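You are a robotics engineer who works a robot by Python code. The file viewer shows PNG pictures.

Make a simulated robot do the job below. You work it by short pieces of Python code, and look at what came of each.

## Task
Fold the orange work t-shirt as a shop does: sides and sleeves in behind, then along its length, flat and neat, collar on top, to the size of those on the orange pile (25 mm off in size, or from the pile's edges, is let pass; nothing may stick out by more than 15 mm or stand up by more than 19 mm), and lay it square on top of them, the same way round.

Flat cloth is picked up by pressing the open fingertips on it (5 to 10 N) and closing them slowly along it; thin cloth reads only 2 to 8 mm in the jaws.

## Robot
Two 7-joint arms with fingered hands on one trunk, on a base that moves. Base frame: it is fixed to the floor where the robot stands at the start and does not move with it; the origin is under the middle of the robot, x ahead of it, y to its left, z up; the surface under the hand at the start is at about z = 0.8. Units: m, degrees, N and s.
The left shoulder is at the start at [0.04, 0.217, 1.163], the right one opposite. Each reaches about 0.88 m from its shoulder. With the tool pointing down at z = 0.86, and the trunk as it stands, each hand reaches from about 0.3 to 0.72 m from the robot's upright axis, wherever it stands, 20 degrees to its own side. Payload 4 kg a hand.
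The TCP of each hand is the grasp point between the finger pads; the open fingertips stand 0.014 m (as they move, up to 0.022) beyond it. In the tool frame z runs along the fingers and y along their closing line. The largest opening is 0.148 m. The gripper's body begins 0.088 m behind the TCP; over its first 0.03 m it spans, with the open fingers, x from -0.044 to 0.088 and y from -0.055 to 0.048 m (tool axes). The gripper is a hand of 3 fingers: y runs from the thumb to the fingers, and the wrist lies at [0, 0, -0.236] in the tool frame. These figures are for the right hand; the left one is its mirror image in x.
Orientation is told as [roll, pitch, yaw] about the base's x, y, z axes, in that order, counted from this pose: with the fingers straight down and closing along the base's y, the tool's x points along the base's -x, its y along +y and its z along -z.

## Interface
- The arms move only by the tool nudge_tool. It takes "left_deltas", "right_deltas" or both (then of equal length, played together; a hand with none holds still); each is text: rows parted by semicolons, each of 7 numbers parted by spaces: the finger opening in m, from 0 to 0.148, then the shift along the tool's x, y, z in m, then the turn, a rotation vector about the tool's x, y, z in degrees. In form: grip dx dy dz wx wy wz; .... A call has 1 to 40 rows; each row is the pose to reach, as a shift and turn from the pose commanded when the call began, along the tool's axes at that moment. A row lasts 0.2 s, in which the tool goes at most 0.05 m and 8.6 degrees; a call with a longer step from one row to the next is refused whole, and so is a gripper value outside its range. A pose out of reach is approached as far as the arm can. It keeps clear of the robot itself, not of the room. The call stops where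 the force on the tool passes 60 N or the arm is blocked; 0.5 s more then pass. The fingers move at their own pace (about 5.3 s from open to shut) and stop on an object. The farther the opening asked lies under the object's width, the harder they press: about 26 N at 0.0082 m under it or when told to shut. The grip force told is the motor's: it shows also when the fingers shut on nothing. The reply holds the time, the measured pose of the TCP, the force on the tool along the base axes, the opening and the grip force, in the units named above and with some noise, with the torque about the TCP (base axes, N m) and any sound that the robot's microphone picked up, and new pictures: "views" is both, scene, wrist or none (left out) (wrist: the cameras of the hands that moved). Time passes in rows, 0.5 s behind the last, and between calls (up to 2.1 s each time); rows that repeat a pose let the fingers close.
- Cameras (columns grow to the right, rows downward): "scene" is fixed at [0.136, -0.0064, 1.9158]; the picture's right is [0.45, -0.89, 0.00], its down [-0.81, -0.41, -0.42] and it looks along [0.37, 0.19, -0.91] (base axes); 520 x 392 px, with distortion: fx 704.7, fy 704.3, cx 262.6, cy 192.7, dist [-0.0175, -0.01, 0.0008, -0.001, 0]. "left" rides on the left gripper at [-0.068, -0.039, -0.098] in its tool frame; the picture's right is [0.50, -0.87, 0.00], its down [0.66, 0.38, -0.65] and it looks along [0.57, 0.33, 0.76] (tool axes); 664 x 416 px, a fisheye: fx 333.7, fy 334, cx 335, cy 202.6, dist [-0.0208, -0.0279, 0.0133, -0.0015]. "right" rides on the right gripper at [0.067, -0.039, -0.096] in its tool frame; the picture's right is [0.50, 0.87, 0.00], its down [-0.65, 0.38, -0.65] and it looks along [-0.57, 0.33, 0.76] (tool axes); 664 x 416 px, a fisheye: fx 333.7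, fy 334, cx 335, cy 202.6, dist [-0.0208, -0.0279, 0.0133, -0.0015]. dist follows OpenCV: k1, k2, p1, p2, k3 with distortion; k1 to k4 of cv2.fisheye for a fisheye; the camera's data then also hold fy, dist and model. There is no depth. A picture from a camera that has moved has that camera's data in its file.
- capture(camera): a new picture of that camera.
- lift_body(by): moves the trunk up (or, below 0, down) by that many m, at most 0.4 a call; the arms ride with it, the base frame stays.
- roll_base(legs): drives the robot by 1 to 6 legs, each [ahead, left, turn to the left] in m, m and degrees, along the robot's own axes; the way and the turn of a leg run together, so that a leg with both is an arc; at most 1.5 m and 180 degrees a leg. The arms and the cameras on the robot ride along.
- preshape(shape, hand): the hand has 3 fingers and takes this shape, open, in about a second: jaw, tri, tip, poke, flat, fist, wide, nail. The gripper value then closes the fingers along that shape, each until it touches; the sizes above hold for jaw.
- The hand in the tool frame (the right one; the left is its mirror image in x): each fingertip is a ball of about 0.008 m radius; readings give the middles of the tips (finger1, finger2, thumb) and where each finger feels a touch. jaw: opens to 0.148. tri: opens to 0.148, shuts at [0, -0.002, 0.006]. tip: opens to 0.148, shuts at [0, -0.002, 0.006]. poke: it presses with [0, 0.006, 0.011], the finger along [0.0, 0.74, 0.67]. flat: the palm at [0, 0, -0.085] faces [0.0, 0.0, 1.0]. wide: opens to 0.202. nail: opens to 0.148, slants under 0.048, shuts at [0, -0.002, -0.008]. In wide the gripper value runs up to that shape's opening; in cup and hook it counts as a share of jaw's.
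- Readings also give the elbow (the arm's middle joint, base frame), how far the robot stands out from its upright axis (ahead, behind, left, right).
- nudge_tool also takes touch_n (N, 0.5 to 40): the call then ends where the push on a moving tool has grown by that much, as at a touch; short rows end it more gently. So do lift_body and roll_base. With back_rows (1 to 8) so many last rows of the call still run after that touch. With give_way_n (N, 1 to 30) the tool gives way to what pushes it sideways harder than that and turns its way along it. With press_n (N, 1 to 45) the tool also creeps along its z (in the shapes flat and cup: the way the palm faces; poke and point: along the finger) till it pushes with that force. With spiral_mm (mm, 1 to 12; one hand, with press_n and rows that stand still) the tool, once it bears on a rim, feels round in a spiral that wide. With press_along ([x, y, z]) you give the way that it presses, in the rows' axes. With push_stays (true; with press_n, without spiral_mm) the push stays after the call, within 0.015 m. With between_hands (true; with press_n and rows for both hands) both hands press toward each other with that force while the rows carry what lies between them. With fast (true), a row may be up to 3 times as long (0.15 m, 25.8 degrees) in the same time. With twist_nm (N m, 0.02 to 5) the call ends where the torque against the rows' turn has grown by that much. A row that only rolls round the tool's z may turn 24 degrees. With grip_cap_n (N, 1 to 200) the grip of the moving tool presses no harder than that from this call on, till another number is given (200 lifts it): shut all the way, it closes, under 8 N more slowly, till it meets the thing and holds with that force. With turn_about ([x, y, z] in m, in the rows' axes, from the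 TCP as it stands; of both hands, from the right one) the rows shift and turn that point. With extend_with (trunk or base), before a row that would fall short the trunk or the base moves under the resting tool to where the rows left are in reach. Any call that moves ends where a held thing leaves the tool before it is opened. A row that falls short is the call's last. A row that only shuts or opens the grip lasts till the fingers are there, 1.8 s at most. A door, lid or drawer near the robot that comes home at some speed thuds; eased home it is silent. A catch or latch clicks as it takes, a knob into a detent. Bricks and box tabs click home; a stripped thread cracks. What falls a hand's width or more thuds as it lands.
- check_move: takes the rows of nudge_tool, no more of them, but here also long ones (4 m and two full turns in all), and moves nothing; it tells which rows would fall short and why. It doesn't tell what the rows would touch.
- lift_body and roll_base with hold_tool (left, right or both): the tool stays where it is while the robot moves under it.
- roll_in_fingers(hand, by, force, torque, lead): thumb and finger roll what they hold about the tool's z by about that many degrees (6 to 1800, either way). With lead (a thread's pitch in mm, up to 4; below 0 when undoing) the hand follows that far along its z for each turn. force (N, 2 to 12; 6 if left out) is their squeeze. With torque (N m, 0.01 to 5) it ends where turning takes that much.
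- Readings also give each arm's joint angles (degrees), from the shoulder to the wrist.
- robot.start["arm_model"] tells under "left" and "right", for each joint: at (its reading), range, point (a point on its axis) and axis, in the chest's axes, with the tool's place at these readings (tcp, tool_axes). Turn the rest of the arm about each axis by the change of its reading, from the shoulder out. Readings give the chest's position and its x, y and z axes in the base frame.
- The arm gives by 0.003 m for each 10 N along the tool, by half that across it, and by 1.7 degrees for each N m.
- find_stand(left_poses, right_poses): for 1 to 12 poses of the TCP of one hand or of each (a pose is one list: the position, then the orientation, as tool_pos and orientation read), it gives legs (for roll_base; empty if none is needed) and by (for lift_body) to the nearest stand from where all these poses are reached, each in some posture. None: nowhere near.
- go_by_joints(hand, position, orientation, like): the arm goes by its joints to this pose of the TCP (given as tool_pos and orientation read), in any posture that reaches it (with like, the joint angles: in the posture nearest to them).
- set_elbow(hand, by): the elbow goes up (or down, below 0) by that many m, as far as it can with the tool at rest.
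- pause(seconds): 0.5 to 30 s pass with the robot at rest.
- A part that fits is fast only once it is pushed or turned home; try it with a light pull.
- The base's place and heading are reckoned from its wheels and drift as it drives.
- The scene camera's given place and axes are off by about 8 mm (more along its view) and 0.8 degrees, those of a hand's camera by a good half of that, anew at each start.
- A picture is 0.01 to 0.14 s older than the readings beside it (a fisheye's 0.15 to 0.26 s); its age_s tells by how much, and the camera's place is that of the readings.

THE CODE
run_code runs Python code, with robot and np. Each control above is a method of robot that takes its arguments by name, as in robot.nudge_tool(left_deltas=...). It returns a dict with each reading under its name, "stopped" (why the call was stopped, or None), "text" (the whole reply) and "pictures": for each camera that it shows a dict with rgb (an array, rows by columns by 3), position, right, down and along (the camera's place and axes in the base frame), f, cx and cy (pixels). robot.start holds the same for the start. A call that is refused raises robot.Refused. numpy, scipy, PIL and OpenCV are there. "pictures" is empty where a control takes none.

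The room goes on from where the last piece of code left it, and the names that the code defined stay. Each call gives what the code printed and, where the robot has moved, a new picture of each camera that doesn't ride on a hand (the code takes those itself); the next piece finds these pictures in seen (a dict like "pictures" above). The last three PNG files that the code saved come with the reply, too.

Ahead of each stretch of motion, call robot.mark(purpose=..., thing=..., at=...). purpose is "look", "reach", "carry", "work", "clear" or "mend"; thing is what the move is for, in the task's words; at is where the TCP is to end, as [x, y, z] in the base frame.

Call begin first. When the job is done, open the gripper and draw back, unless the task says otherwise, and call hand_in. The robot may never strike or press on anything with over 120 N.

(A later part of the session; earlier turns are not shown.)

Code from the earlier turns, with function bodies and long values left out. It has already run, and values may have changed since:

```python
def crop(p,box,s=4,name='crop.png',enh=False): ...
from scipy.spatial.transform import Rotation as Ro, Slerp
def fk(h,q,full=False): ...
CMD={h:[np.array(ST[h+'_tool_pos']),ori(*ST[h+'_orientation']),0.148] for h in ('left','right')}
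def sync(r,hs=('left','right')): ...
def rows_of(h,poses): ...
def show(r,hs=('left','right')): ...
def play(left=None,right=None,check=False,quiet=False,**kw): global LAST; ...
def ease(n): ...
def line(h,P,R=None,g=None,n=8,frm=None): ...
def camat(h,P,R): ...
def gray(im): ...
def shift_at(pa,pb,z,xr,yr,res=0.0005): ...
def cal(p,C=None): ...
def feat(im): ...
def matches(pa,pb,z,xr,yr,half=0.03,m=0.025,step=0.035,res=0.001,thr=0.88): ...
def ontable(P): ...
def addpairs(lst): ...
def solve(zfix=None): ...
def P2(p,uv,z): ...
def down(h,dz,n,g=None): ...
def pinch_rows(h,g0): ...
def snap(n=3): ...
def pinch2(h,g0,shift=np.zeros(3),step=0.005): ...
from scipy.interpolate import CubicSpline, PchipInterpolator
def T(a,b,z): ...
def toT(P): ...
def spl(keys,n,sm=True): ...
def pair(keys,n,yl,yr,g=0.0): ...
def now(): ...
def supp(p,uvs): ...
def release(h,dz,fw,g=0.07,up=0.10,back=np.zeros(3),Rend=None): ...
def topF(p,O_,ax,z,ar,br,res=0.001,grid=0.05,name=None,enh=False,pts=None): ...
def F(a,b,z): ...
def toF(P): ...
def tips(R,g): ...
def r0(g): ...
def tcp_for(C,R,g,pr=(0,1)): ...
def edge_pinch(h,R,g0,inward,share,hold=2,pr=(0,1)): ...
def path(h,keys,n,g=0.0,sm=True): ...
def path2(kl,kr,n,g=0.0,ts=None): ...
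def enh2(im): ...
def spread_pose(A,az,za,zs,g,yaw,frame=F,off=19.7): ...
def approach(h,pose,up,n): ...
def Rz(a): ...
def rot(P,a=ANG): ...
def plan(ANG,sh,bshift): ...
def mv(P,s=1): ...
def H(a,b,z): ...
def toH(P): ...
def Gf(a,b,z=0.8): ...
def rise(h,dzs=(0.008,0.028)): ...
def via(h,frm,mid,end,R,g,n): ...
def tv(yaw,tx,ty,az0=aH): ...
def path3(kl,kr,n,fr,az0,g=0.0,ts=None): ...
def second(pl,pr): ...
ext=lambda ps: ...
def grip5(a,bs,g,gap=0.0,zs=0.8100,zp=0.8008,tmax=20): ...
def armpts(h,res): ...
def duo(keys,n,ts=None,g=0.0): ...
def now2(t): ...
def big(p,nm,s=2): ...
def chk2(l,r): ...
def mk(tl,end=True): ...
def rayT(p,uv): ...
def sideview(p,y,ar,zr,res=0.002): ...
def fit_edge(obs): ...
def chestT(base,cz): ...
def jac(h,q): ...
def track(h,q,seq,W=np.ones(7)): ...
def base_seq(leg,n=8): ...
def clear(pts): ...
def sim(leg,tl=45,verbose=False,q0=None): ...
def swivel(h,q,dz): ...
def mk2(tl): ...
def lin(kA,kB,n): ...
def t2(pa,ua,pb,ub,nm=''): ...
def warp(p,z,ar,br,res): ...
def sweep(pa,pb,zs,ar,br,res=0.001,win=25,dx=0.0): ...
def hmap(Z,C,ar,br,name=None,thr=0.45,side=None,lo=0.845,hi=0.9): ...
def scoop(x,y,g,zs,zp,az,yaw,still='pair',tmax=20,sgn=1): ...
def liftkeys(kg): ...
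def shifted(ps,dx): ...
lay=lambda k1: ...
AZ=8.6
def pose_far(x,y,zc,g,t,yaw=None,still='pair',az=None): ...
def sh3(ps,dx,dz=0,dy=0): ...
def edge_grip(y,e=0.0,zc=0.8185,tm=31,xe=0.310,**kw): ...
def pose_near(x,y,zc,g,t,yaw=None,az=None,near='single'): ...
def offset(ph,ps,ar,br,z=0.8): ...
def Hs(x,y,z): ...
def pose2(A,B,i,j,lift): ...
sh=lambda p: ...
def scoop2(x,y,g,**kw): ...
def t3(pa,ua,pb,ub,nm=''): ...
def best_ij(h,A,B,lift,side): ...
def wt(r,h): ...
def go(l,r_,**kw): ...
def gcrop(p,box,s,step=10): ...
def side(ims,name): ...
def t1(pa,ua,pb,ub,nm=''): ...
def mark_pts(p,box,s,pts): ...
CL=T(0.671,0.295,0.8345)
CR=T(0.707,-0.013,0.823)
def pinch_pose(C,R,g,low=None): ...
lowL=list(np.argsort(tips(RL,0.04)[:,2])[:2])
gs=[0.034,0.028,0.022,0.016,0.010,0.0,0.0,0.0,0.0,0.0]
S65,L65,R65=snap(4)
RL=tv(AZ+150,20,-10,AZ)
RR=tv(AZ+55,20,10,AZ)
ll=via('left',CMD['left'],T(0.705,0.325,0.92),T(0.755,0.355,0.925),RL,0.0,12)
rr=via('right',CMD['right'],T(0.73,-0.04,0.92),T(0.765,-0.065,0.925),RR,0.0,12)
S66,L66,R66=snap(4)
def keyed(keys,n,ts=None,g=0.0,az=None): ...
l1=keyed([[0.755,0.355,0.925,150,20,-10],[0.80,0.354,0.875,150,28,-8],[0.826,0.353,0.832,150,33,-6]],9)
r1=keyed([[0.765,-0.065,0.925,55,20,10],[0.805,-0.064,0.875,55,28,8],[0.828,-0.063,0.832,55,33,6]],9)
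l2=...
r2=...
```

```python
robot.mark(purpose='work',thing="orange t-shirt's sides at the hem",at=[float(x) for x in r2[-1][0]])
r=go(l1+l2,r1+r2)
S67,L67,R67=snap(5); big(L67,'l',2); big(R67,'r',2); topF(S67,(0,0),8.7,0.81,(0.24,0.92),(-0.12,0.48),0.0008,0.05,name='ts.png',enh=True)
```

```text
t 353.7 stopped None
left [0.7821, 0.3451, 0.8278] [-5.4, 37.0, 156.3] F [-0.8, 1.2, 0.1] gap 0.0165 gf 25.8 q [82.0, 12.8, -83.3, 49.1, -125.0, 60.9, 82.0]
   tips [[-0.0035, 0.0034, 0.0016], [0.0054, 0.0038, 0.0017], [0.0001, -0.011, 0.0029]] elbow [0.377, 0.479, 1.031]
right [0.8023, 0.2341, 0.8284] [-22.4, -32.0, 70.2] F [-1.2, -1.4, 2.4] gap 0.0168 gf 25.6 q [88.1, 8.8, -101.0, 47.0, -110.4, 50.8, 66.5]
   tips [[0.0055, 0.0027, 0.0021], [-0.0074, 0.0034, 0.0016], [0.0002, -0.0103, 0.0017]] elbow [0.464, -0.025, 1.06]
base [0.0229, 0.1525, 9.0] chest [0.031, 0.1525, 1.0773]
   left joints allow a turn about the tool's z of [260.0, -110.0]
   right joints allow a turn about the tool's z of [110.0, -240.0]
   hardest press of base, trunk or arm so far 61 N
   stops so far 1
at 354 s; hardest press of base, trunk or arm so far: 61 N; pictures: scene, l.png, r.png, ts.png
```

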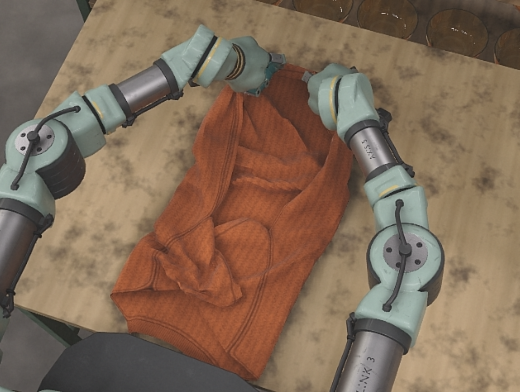

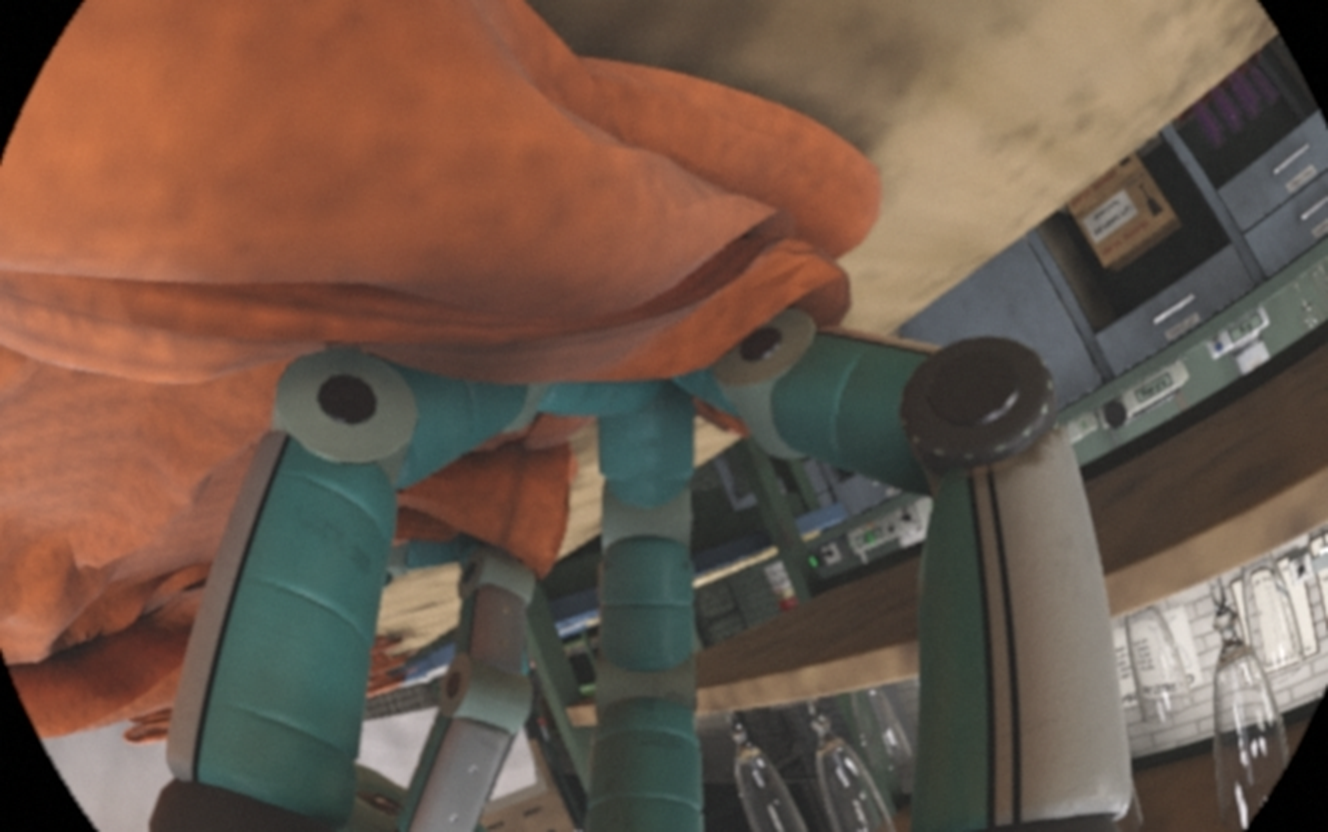

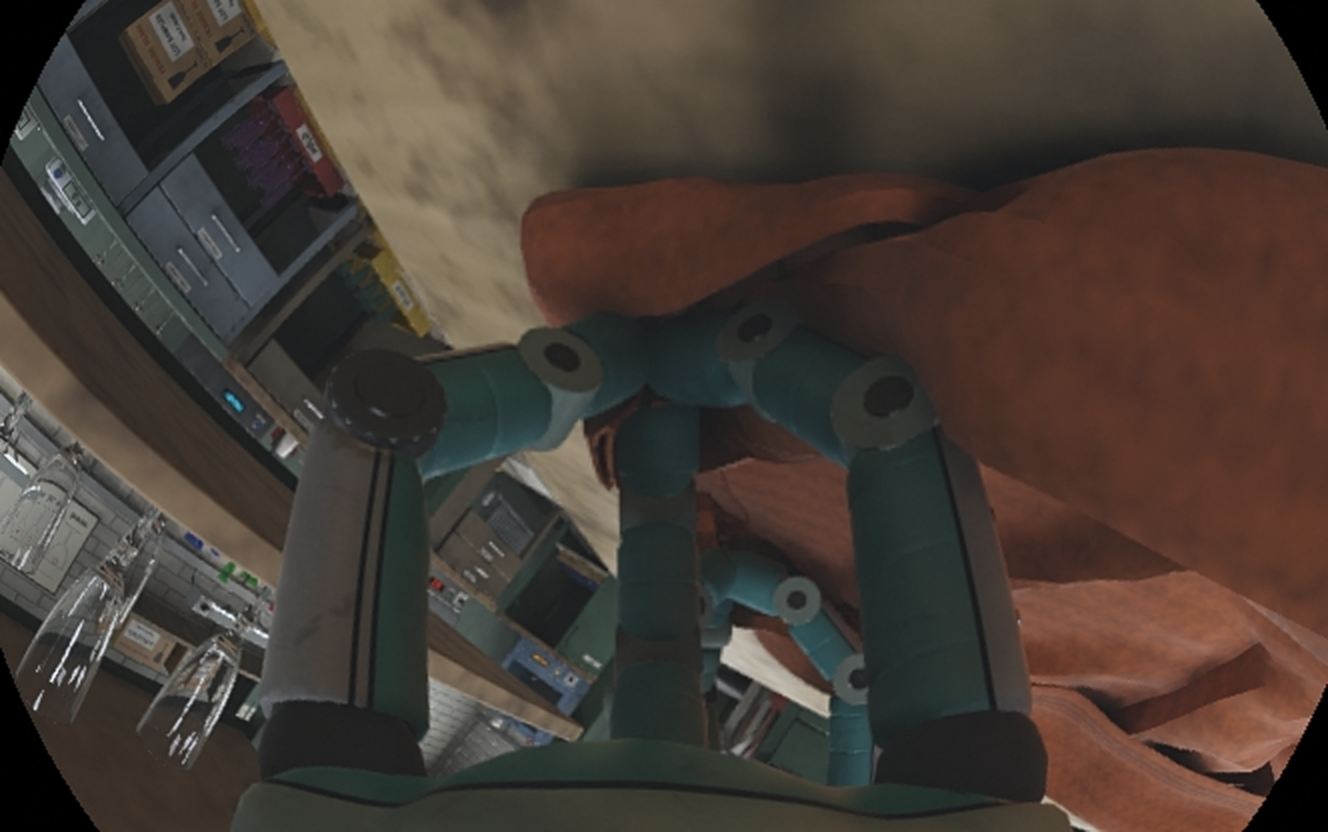

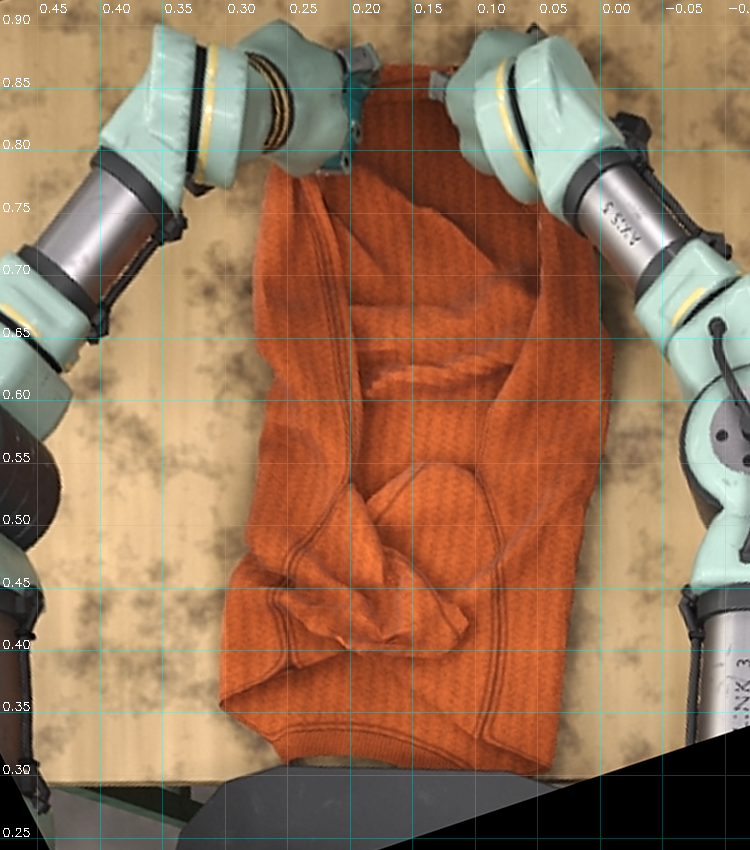

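```python
for z in (0.808,0.818):
    print(z,'R',[toT(P2(R67,u,z)).round(3).tolist() for u in [(525,215),(560,192),(700,178),(900,175),(1150,148),(1320,165)]])
    print(z,'L',[toT(P2(L67,u,z)).round(3).tolist() for u in [(880,185),(830,125),(700,75),(580,55),(530,5),(850,290)]])
a=topF(L67,(0,0),8.7,0.812,(0.62,0.92),(0.0,0.35),0.0005,0.05,enh=True); b=topF(R67,(0,0),8.7,0.812,(0.62,0.92),(-0.05,0.3),0.0005,0.05,enh=True); side([a,b],'tt.png')
crop(S67,(170,25,400,230),5,'c1.png',True)
```

```text
0.808 R [[0.877, 0.092, 0.808], [0.861, 0.081, 0.808], [0.824, 0.068, 0.808], [0.789, 0.057, 0.808], [0.757, 0.04, 0.808], [0.736, 0.031, 0.808]]
0.808 L [[0.865, 0.262, 0.808], [0.838, 0.271, 0.808], [0.809, 0.273, 0.808], [0.792, 0.271, 0.808], [0.784, 0.276, 0.808], [0.899, 0.226, 0.808]]
0.818 R [[0.862, 0.08, 0.818], [0.848, 0.07, 0.818], [0.816, 0.059, 0.818], [0.786, 0.05, 0.818], [0.758, 0.035, 0.818], [0.74, 0.027, 0.818]]
0.818 L [[0.845, 0.27, 0.818], [0.823, 0.278, 0.818], [0.799, 0.279, 0.818], [0.785, 0.278, 0.818], [0.778, 0.282, 0.818], [0.873, 0.24, 0.818]]
at 354 s; hardest press of base, trunk or arm so far: 61 N; pictures: tt.png, c1.png
```

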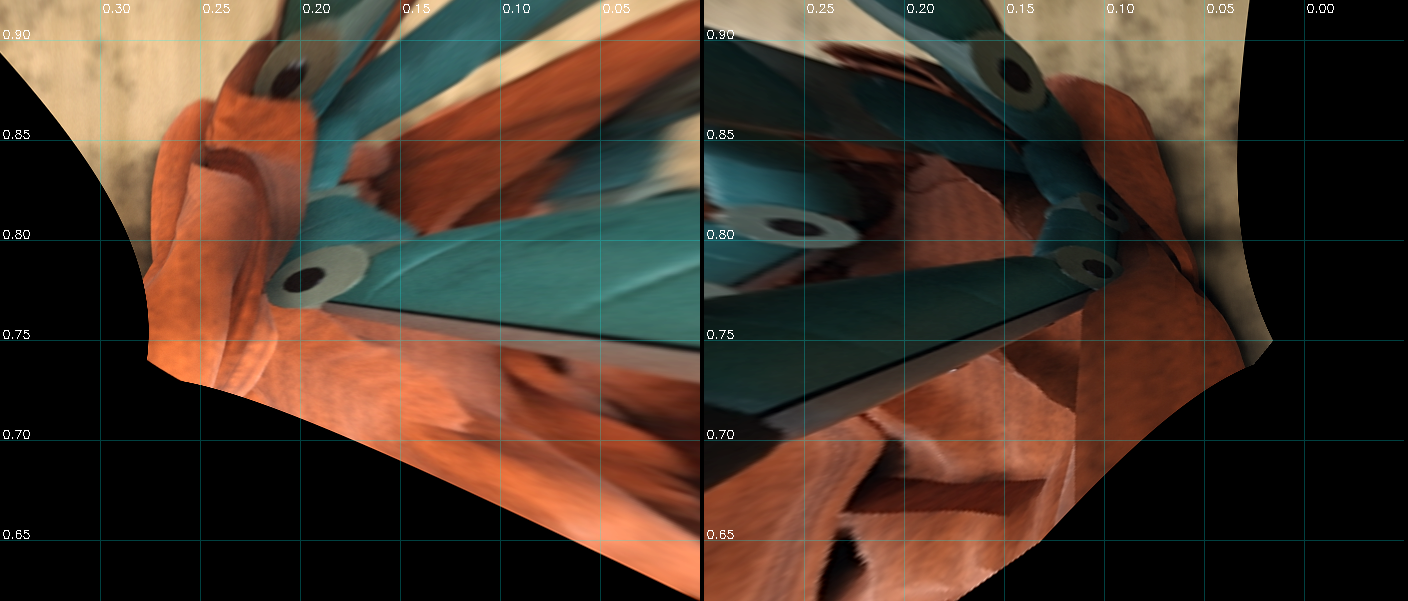

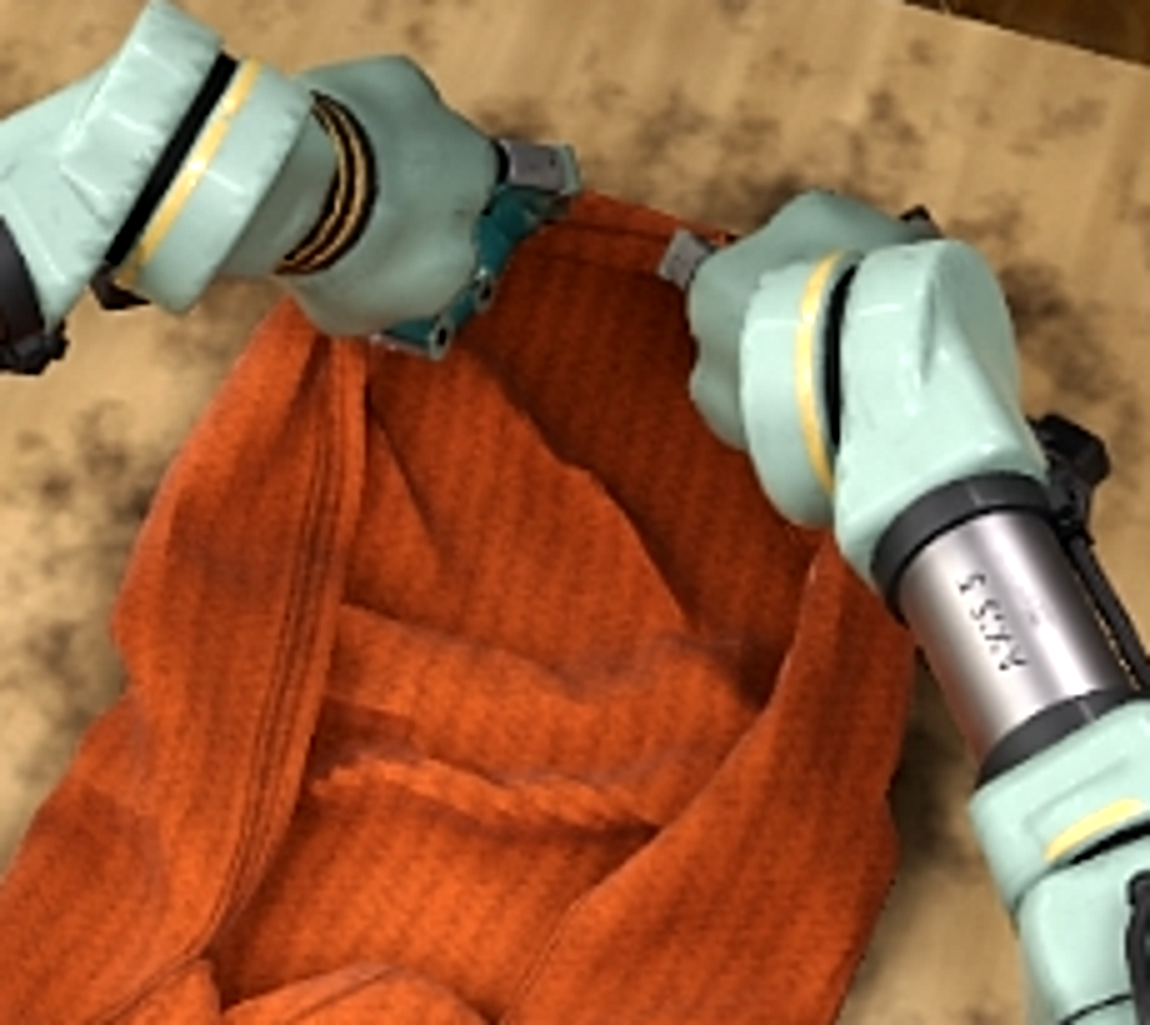

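```python
ll=[(T(0.825,0.224,0.829),tv(AZ+150+75*s,34,-15,AZ),0.0) for s in ease(7)]
rr=[(T(0.827,0.110,0.829),tv(AZ+55-68*s,35,15,AZ),0.0) for s in ease(7)]
ll=[(T(0.825,0.224,0.829)+T(0.006,0,0.005)*min(1,2.5*s),tv(AZ+150+75*s,34+1*s,-15+3*s,AZ),0.0) for s in ease(10)]
rr=[(T(0.827,0.110,0.829)+T(0.005,-0.004,0.006)*min(1,2.5*s),tv(AZ+55-68*s,35+1*s,15-3*s,AZ),0.0) for s in ease(10)]
print(max(np.degrees(Ro.from_matrix(ll[k+1][1]@ll[k][1].T).magnitude()) for k in range(9)))
ll=[(T(0.825,0.224,0.829)+T(0.006,0,0.005)*min(1,2.5*s),tv(AZ+150+75*s,34+1*s,-15+3*s,AZ),0.0) for s in np.linspace(0,1,11)[1:]]
rr=[(T(0.827,0.110,0.829)+T(0.005,-0.004,0.006)*min(1,2.5*s),tv(AZ+55-68*s,35+1*s,15-3*s,AZ),0.0) for s in np.linspace(0,1,11)[1:]]
robot.mark(purpose='work',thing="orange t-shirt's sides at the hem",at=[float(x) for x in rr[-1][0]])
r=go(ll,rr)
S68,L68,R68=snap(5); big(L68,'l',2); big(R68,'r',2); crop(S68,(170,25,400,230),5,'c1.png',True)
```

```text
9.426052654105714
t 357.0 stopped None
left [0.787, 0.3468, 0.8322] [34.0, 15.9, -122.0] F [-0.6, 1.5, 0.1] gap 0.0162 gf 25.7 q [79.1, 10.5, -73.4, 47.8, -138.0, 67.6, 153.7]
   tips [[-0.0035, 0.0034, 0.0016], [0.0054, 0.0038, 0.0017], [0.0001, -0.011, 0.0029]] elbow [0.379, 0.466, 1.018]
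right [0.8068, 0.2315, 0.8341] [22.8, -31.7, -10.8] F [-0.7, -1.4, 0.7] gap 0.0168 gf 25.9 q [87.7, 8.1, -98.6, 46.5, -116.6, 54.0, 135.0]
   tips [[0.0066, 0.0006, 0.0015], [-0.0074, 0.0034, 0.0016], [0.0002, -0.0103, 0.0017]] elbow [0.463, -0.02, 1.06]
base [0.0229, 0.1525, 9.0] chest [0.0312, 0.1526, 1.0778]
   left joints allow a turn about the tool's z of [330.0, -30.0]
   right joints allow a turn about the tool's z of [40.0, -310.0]
   hardest press of base, trunk or arm so far 61 N
   stops so far 1
at 358 s; hardest press of base, trunk or arm so far: 61 N; pictures: scene, l.png, r.png, c1.png
```

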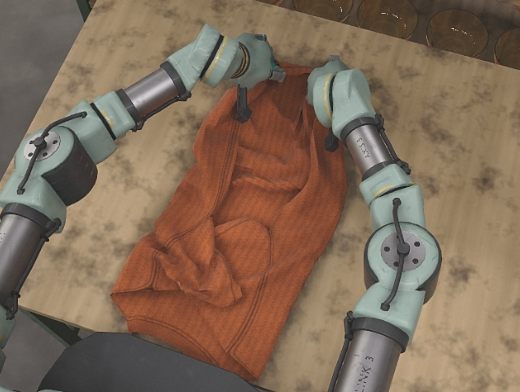

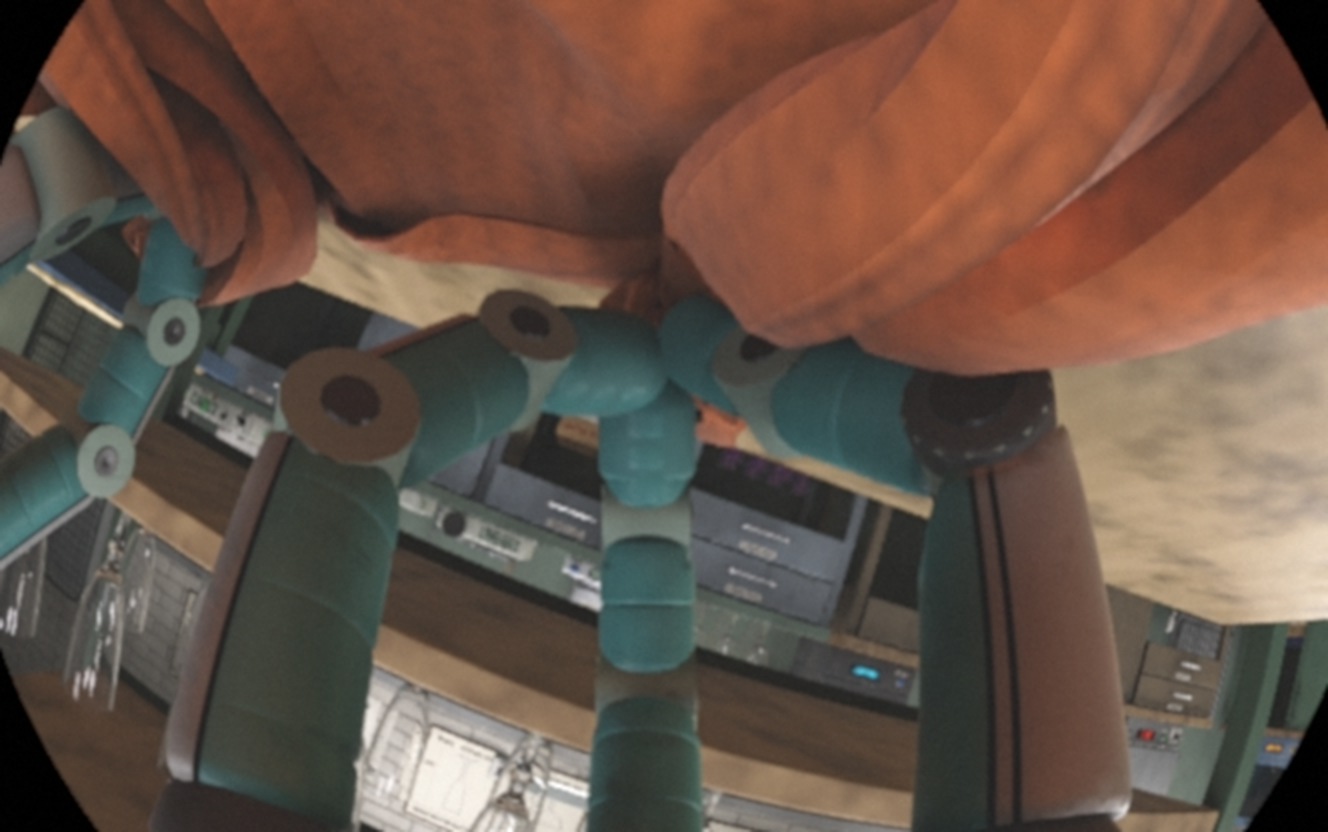

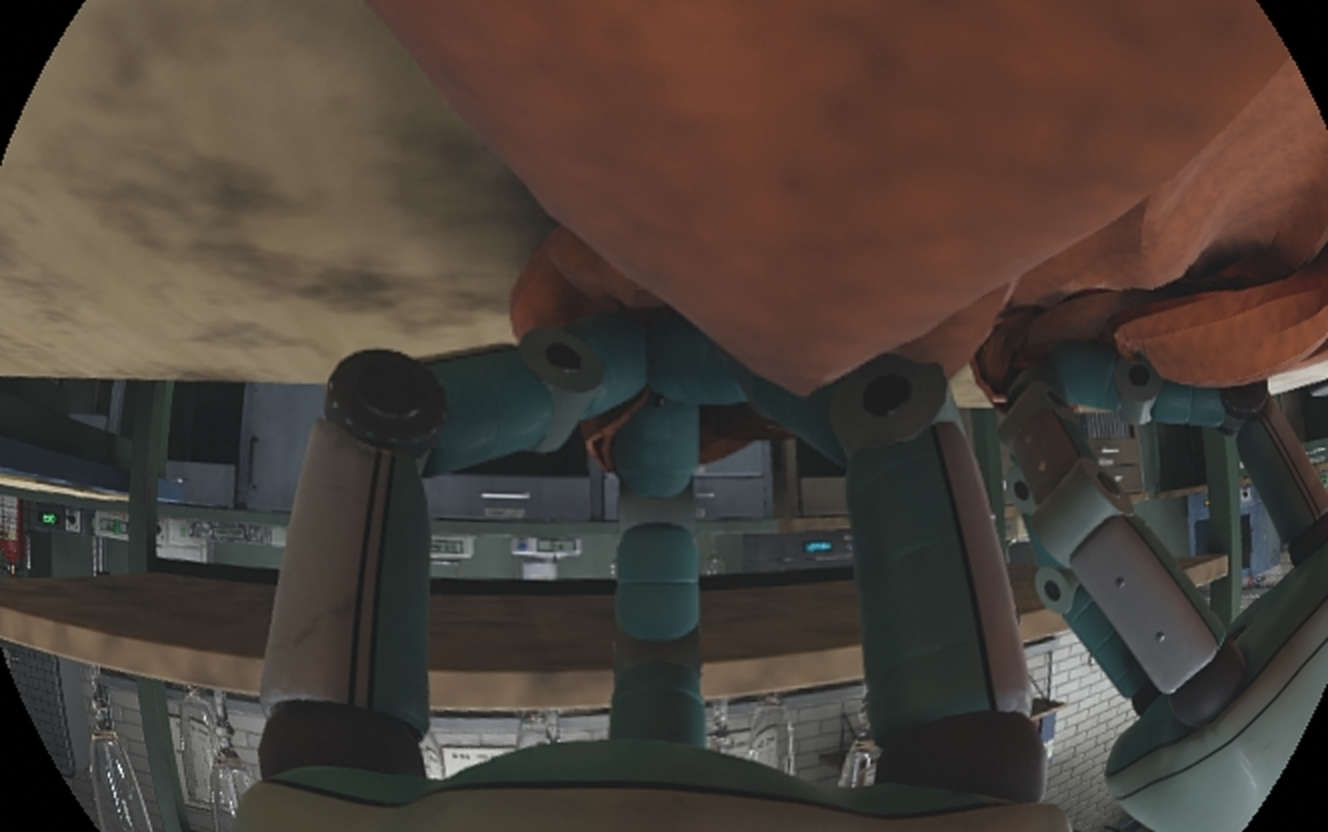

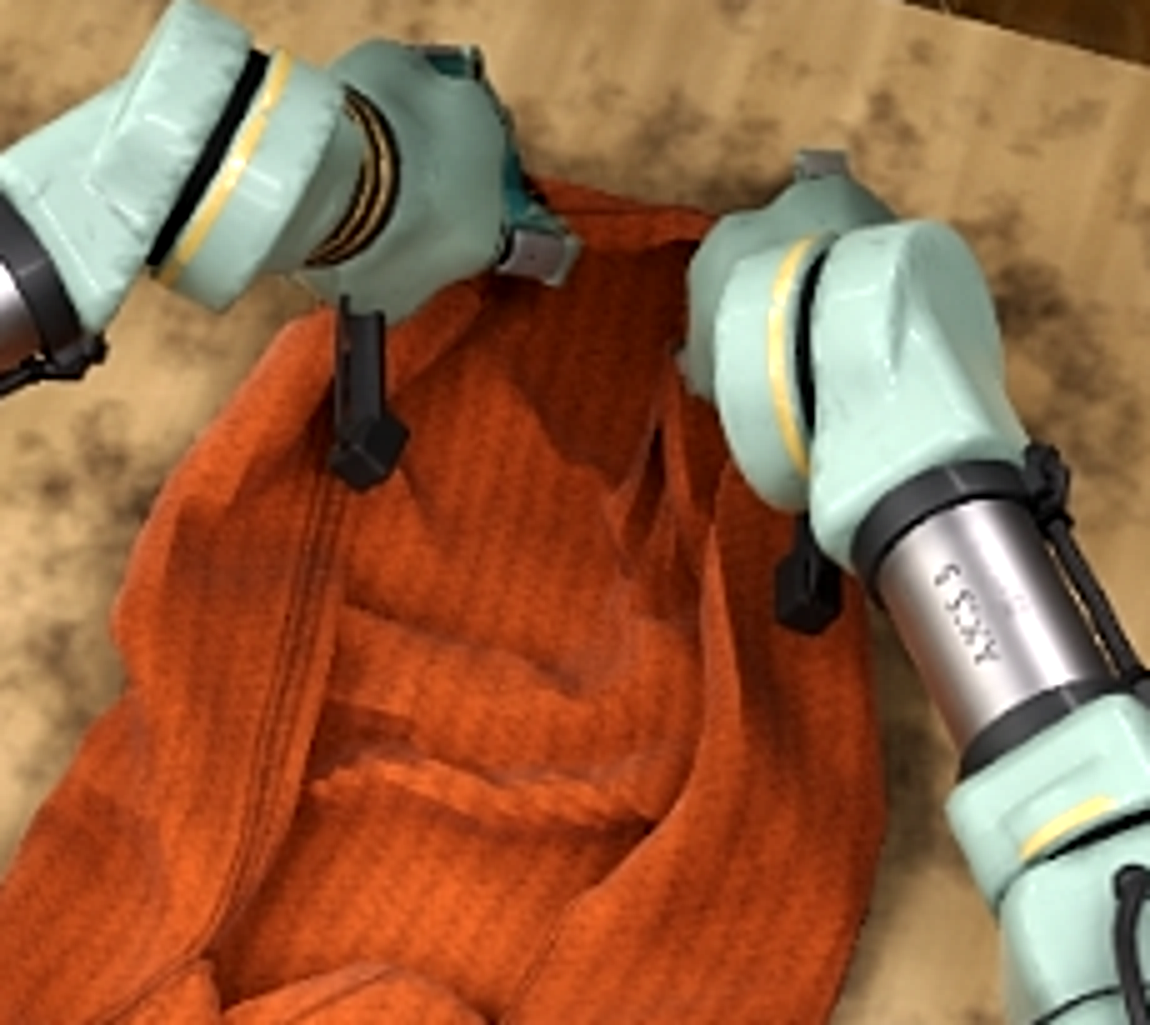

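```python
l1=keyed([[0.831,0.224,0.834,225,35,-12],[0.822,0.262,0.878,200,32,-9],[0.808,0.335,0.890,165,29,-6],[0.815,0.354,0.872,155,30,-5],[0.834,0.354,0.838,155,34,-4]],18,ts=[0,1,2.2,2.9,3.8])
r1=keyed([[0.832,0.106,0.835,-13,36,12],[0.824,0.060,0.882,10,32,9],[0.810,-0.040,0.892,42,29,6],[0.817,-0.064,0.872,50,30,5],[0.836,-0.064,0.838,50,34,4]],18,ts=[0,1,2.2,2.9,3.8])
print(chk2(l1,r1))
robot.mark(purpose='mend',thing="orange t-shirt's hem",at=[float(x) for x in r1[-1][0]])
r=go(l1,r1)
S69,L69,R69=snap(5); big(L69,'l',2); big(R69,'r',2); crop(S69,(110,0,470,270),3,'c1.png',True)
```

```text
every row is in reach
Traceback (most recent call last):
  File "code137", line 5, in <module>
    r=go(l1,r1)
  File "code123", line 6, in go
    return play(l,r_,**kw)
  File "code4", line 58, in play
    r=robot.nudge_tool(**a,**kw); LAST=r
Refused: row 8 steps farther than a row can; nothing moved
at 361 s; hardest press of base, trunk or arm so far: 61 N; pictures: scene
```

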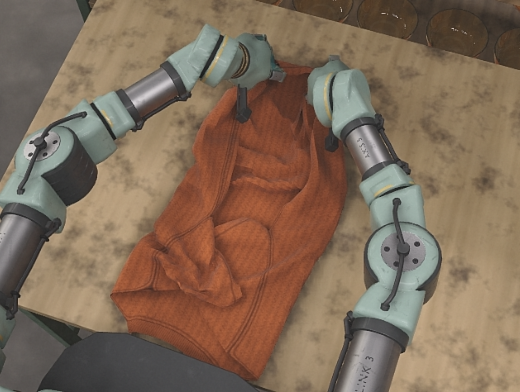

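```python
def steps(h,ps):
    q=[tuple(CMD[h])]+list(ps)
    return round(max(np.linalg.norm(q[k+1][0]-q[k][0]) for k in range(len(ps))),4),round(max(np.degrees(Ro.from_matrix(q[k+1][1]@q[k][1].T).magnitude()) for k in range(len(ps))),2)
def go(l,r_,**kw):
    for h,ps in (('left',l),('right',r_)):
        if ps is not None: d,a=steps(h,ps); assert kw.get('fast') or (d<=0.05 and a<=8.55),(h,d,a)
    c=chk2(l,r_); assert c.strip()=='every row is in reach',c
    return play(l,r_,**kw)
l1=keyed([[0.831,0.224,0.834,225,35,-12],[0.822,0.262,0.878,202,32,-9],[0.808,0.335,0.890,170,29,-6],[0.815,0.354,0.872,158,30,-5],[0.834,0.354,0.838,155,34,-4]],20,ts=[0,1,2.3,3.0,3.8])
r1=keyed([[0.832,0.106,0.835,-13,36,12],[0.824,0.060,0.882,8,32,9],[0.810,-0.040,0.892,37,29,6],[0.817,-0.064,0.872,47,30,5],[0.836,-0.064,0.838,50,34,4]],20,ts=[0,1,2.3,3.0,3.8])
print(steps('left',l1),steps('right',r1))
robot.mark(purpose='mend',thing="orange t-shirt's hem",at=[float(x) for x in r1[-1][0]])
r=go(l1,r1)
S69,L69,R69=snap(5); big(L69,'l',2); big(R69,'r',2); crop(S69,(110,0,470,270),3,'c1.png',True)
```

```text
(np.float64(0.016), np.float64(6.45)) (np.float64(0.0218), np.float64(5.94))
t 365.4 stopped None
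left [0.7706, 0.4755, 0.8376] [-12.8, 32.4, 159.7] F [-0.5, 0.1, -0.5] gap 0.0162 gf 26.0 q [84.6, 21.4, -86.2, 49.7, -127.8, 65.8, 79.3]
   tips [[-0.0049, 0.0031, 0.0007], [0.0046, 0.0042, 0.0015], [0.0001, -0.011, 0.0029]] elbow [0.359, 0.531, 1.048]
right [0.837, 0.0636, 0.8358] [-24.9, -24.9, 64.1] F [-0.9, -0.3, 1.1] gap 0.0165 gf 26.2 q [91.2, 22.1, -104.9, 49.3, -109.0, 55.3, 59.0]
   tips [[0.0057, 0.0008, 0.0005], [-0.0066, 0.0038, 0.0022], [0.0002, -0.0103, 0.0017]] elbow [0.461, -0.109, 1.078]
base [0.0229, 0.1525, 9.0] chest [0.0315, 0.1524, 1.0778]
   left joints allow a turn about the tool's z of [250.0, -110.0]
   right joints allow a turn about the tool's z of [120.0, -230.0]
   hardest press of base, trunk or arm so far 61 N
   stops so far 1
at 366 s; hardest press of base, trunk or arm so far: 61 N; pictures: scene, l.png, r.png, c1.png
```

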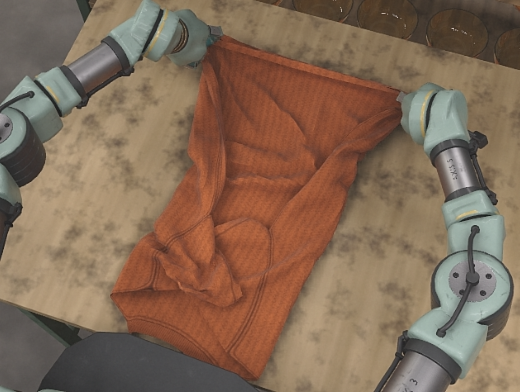

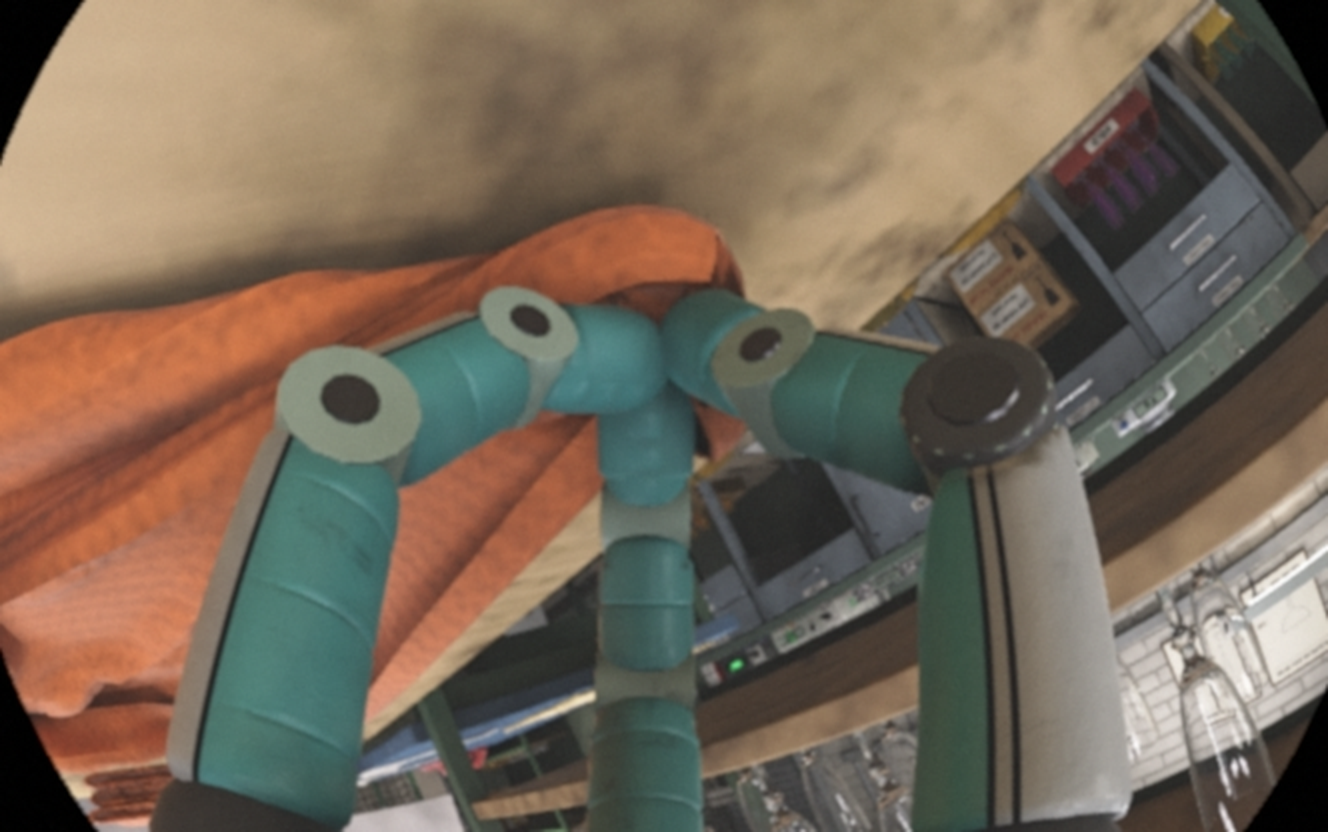

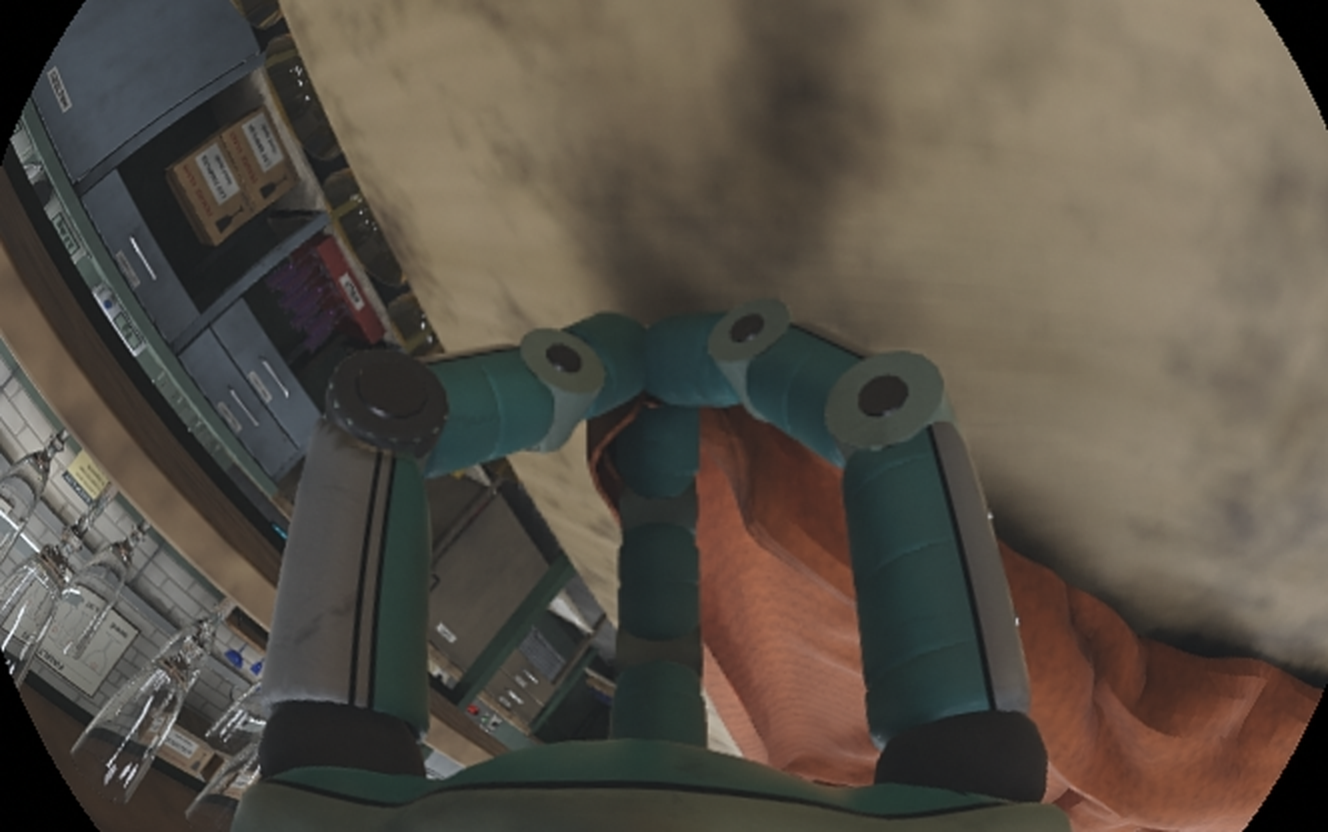

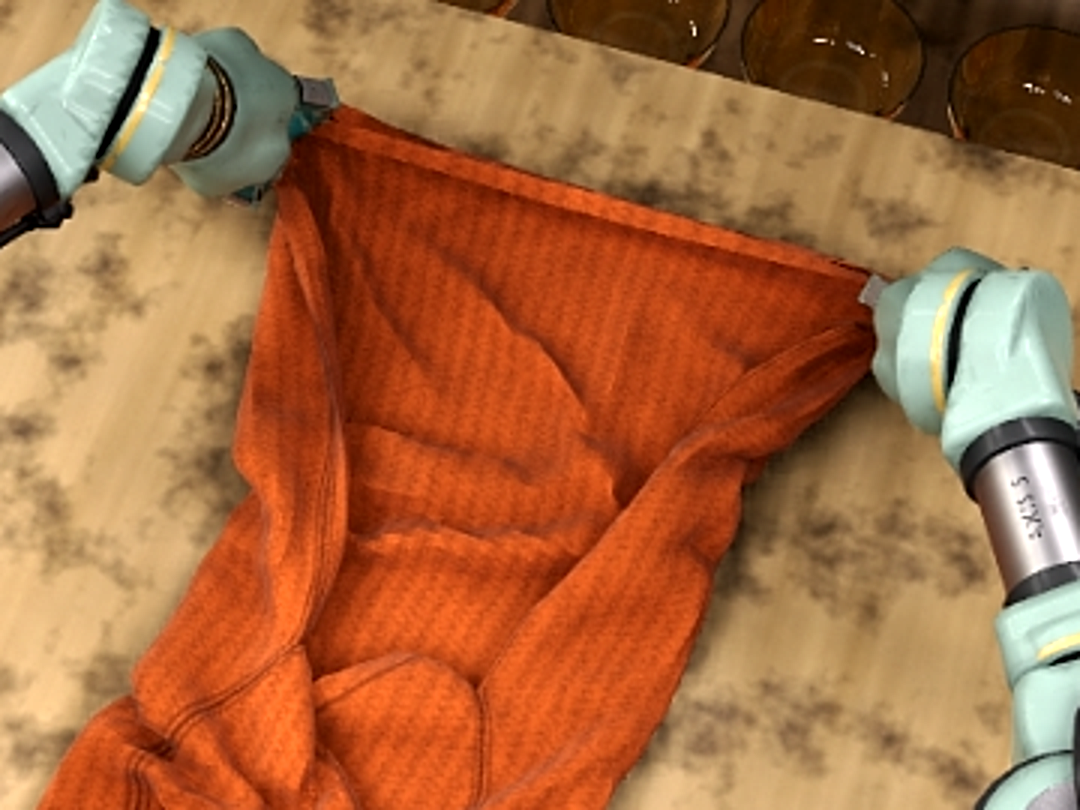

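```python
l2=keyed([[0.834,0.354,0.838,155,34,-4],[0.838,0.334,0.860,168,35,-4],[0.841,0.290,0.872,188,36,-5],[0.843,0.248,0.858,205,38,-6]],13)
r2=keyed([[0.836,-0.064,0.838,50,34,4],[0.841,-0.040,0.868,36,36,4],[0.847,0.022,0.886,14,38,5],[0.850,0.082,0.864,-5,40,6]],13)
print(steps('left',l2),steps('right',r2))
robot.mark(purpose='work',thing="orange t-shirt's sides at the hem",at=[float(x) for x in r2[-1][0]])
r=go(l2,r2)
S70,L70,R70=snap(5); big(L70,'l',2); big(R70,'r',2); crop(S70,(170,15,420,230),4,'c1.png',True)
```

```text
(np.float64(0.0122), np.float64(5.23)) (np.float64(0.0173), np.float64(5.63))
t 368.7 stopped None
left [0.7954, 0.3721, 0.8566] [23.6, 31.6, -140.1] F [-1.1, 1.7, -0.4] gap 0.0162 gf 25.3 q [82.8, 11.2, -78.7, 48.2, -140.4, 68.5, 136.5]
   tips [[-0.0038, 0.003, 0.0007], [0.006, 0.0046, 0.0013], [0.0001, -0.011, 0.0029]] elbow [0.381, 0.47, 1.039]
right [0.8281, 0.2105, 0.8634] [11.7, -39.3, -0.4] F [-1.0, -2.1, 1.6] gap 0.0162 gf 26.0 q [90.2, 7.6, -99.6, 45.3, -123.0, 56.9, 128.0]
   tips [[0.0057, 0.0008, 0.0005], [-0.0066, 0.0027, 0.0025], [0.0002, -0.0103, 0.0017]] elbow [0.463, -0.017, 1.075]
base [0.0229, 0.1525, 9.0] chest [0.0314, 0.1526, 1.0778]
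   left joints allow a turn about the tool's z of [320.0, -50.0]
   right joints allow a turn about the tool's z of [50.0, -300.0]
   hardest press of base, trunk or arm so far 61 N
   stops so far 1
at 369 s; hardest press of base, trunk or arm so far: 61 N; pictures: scene, l.png, r.png, c1.png
```

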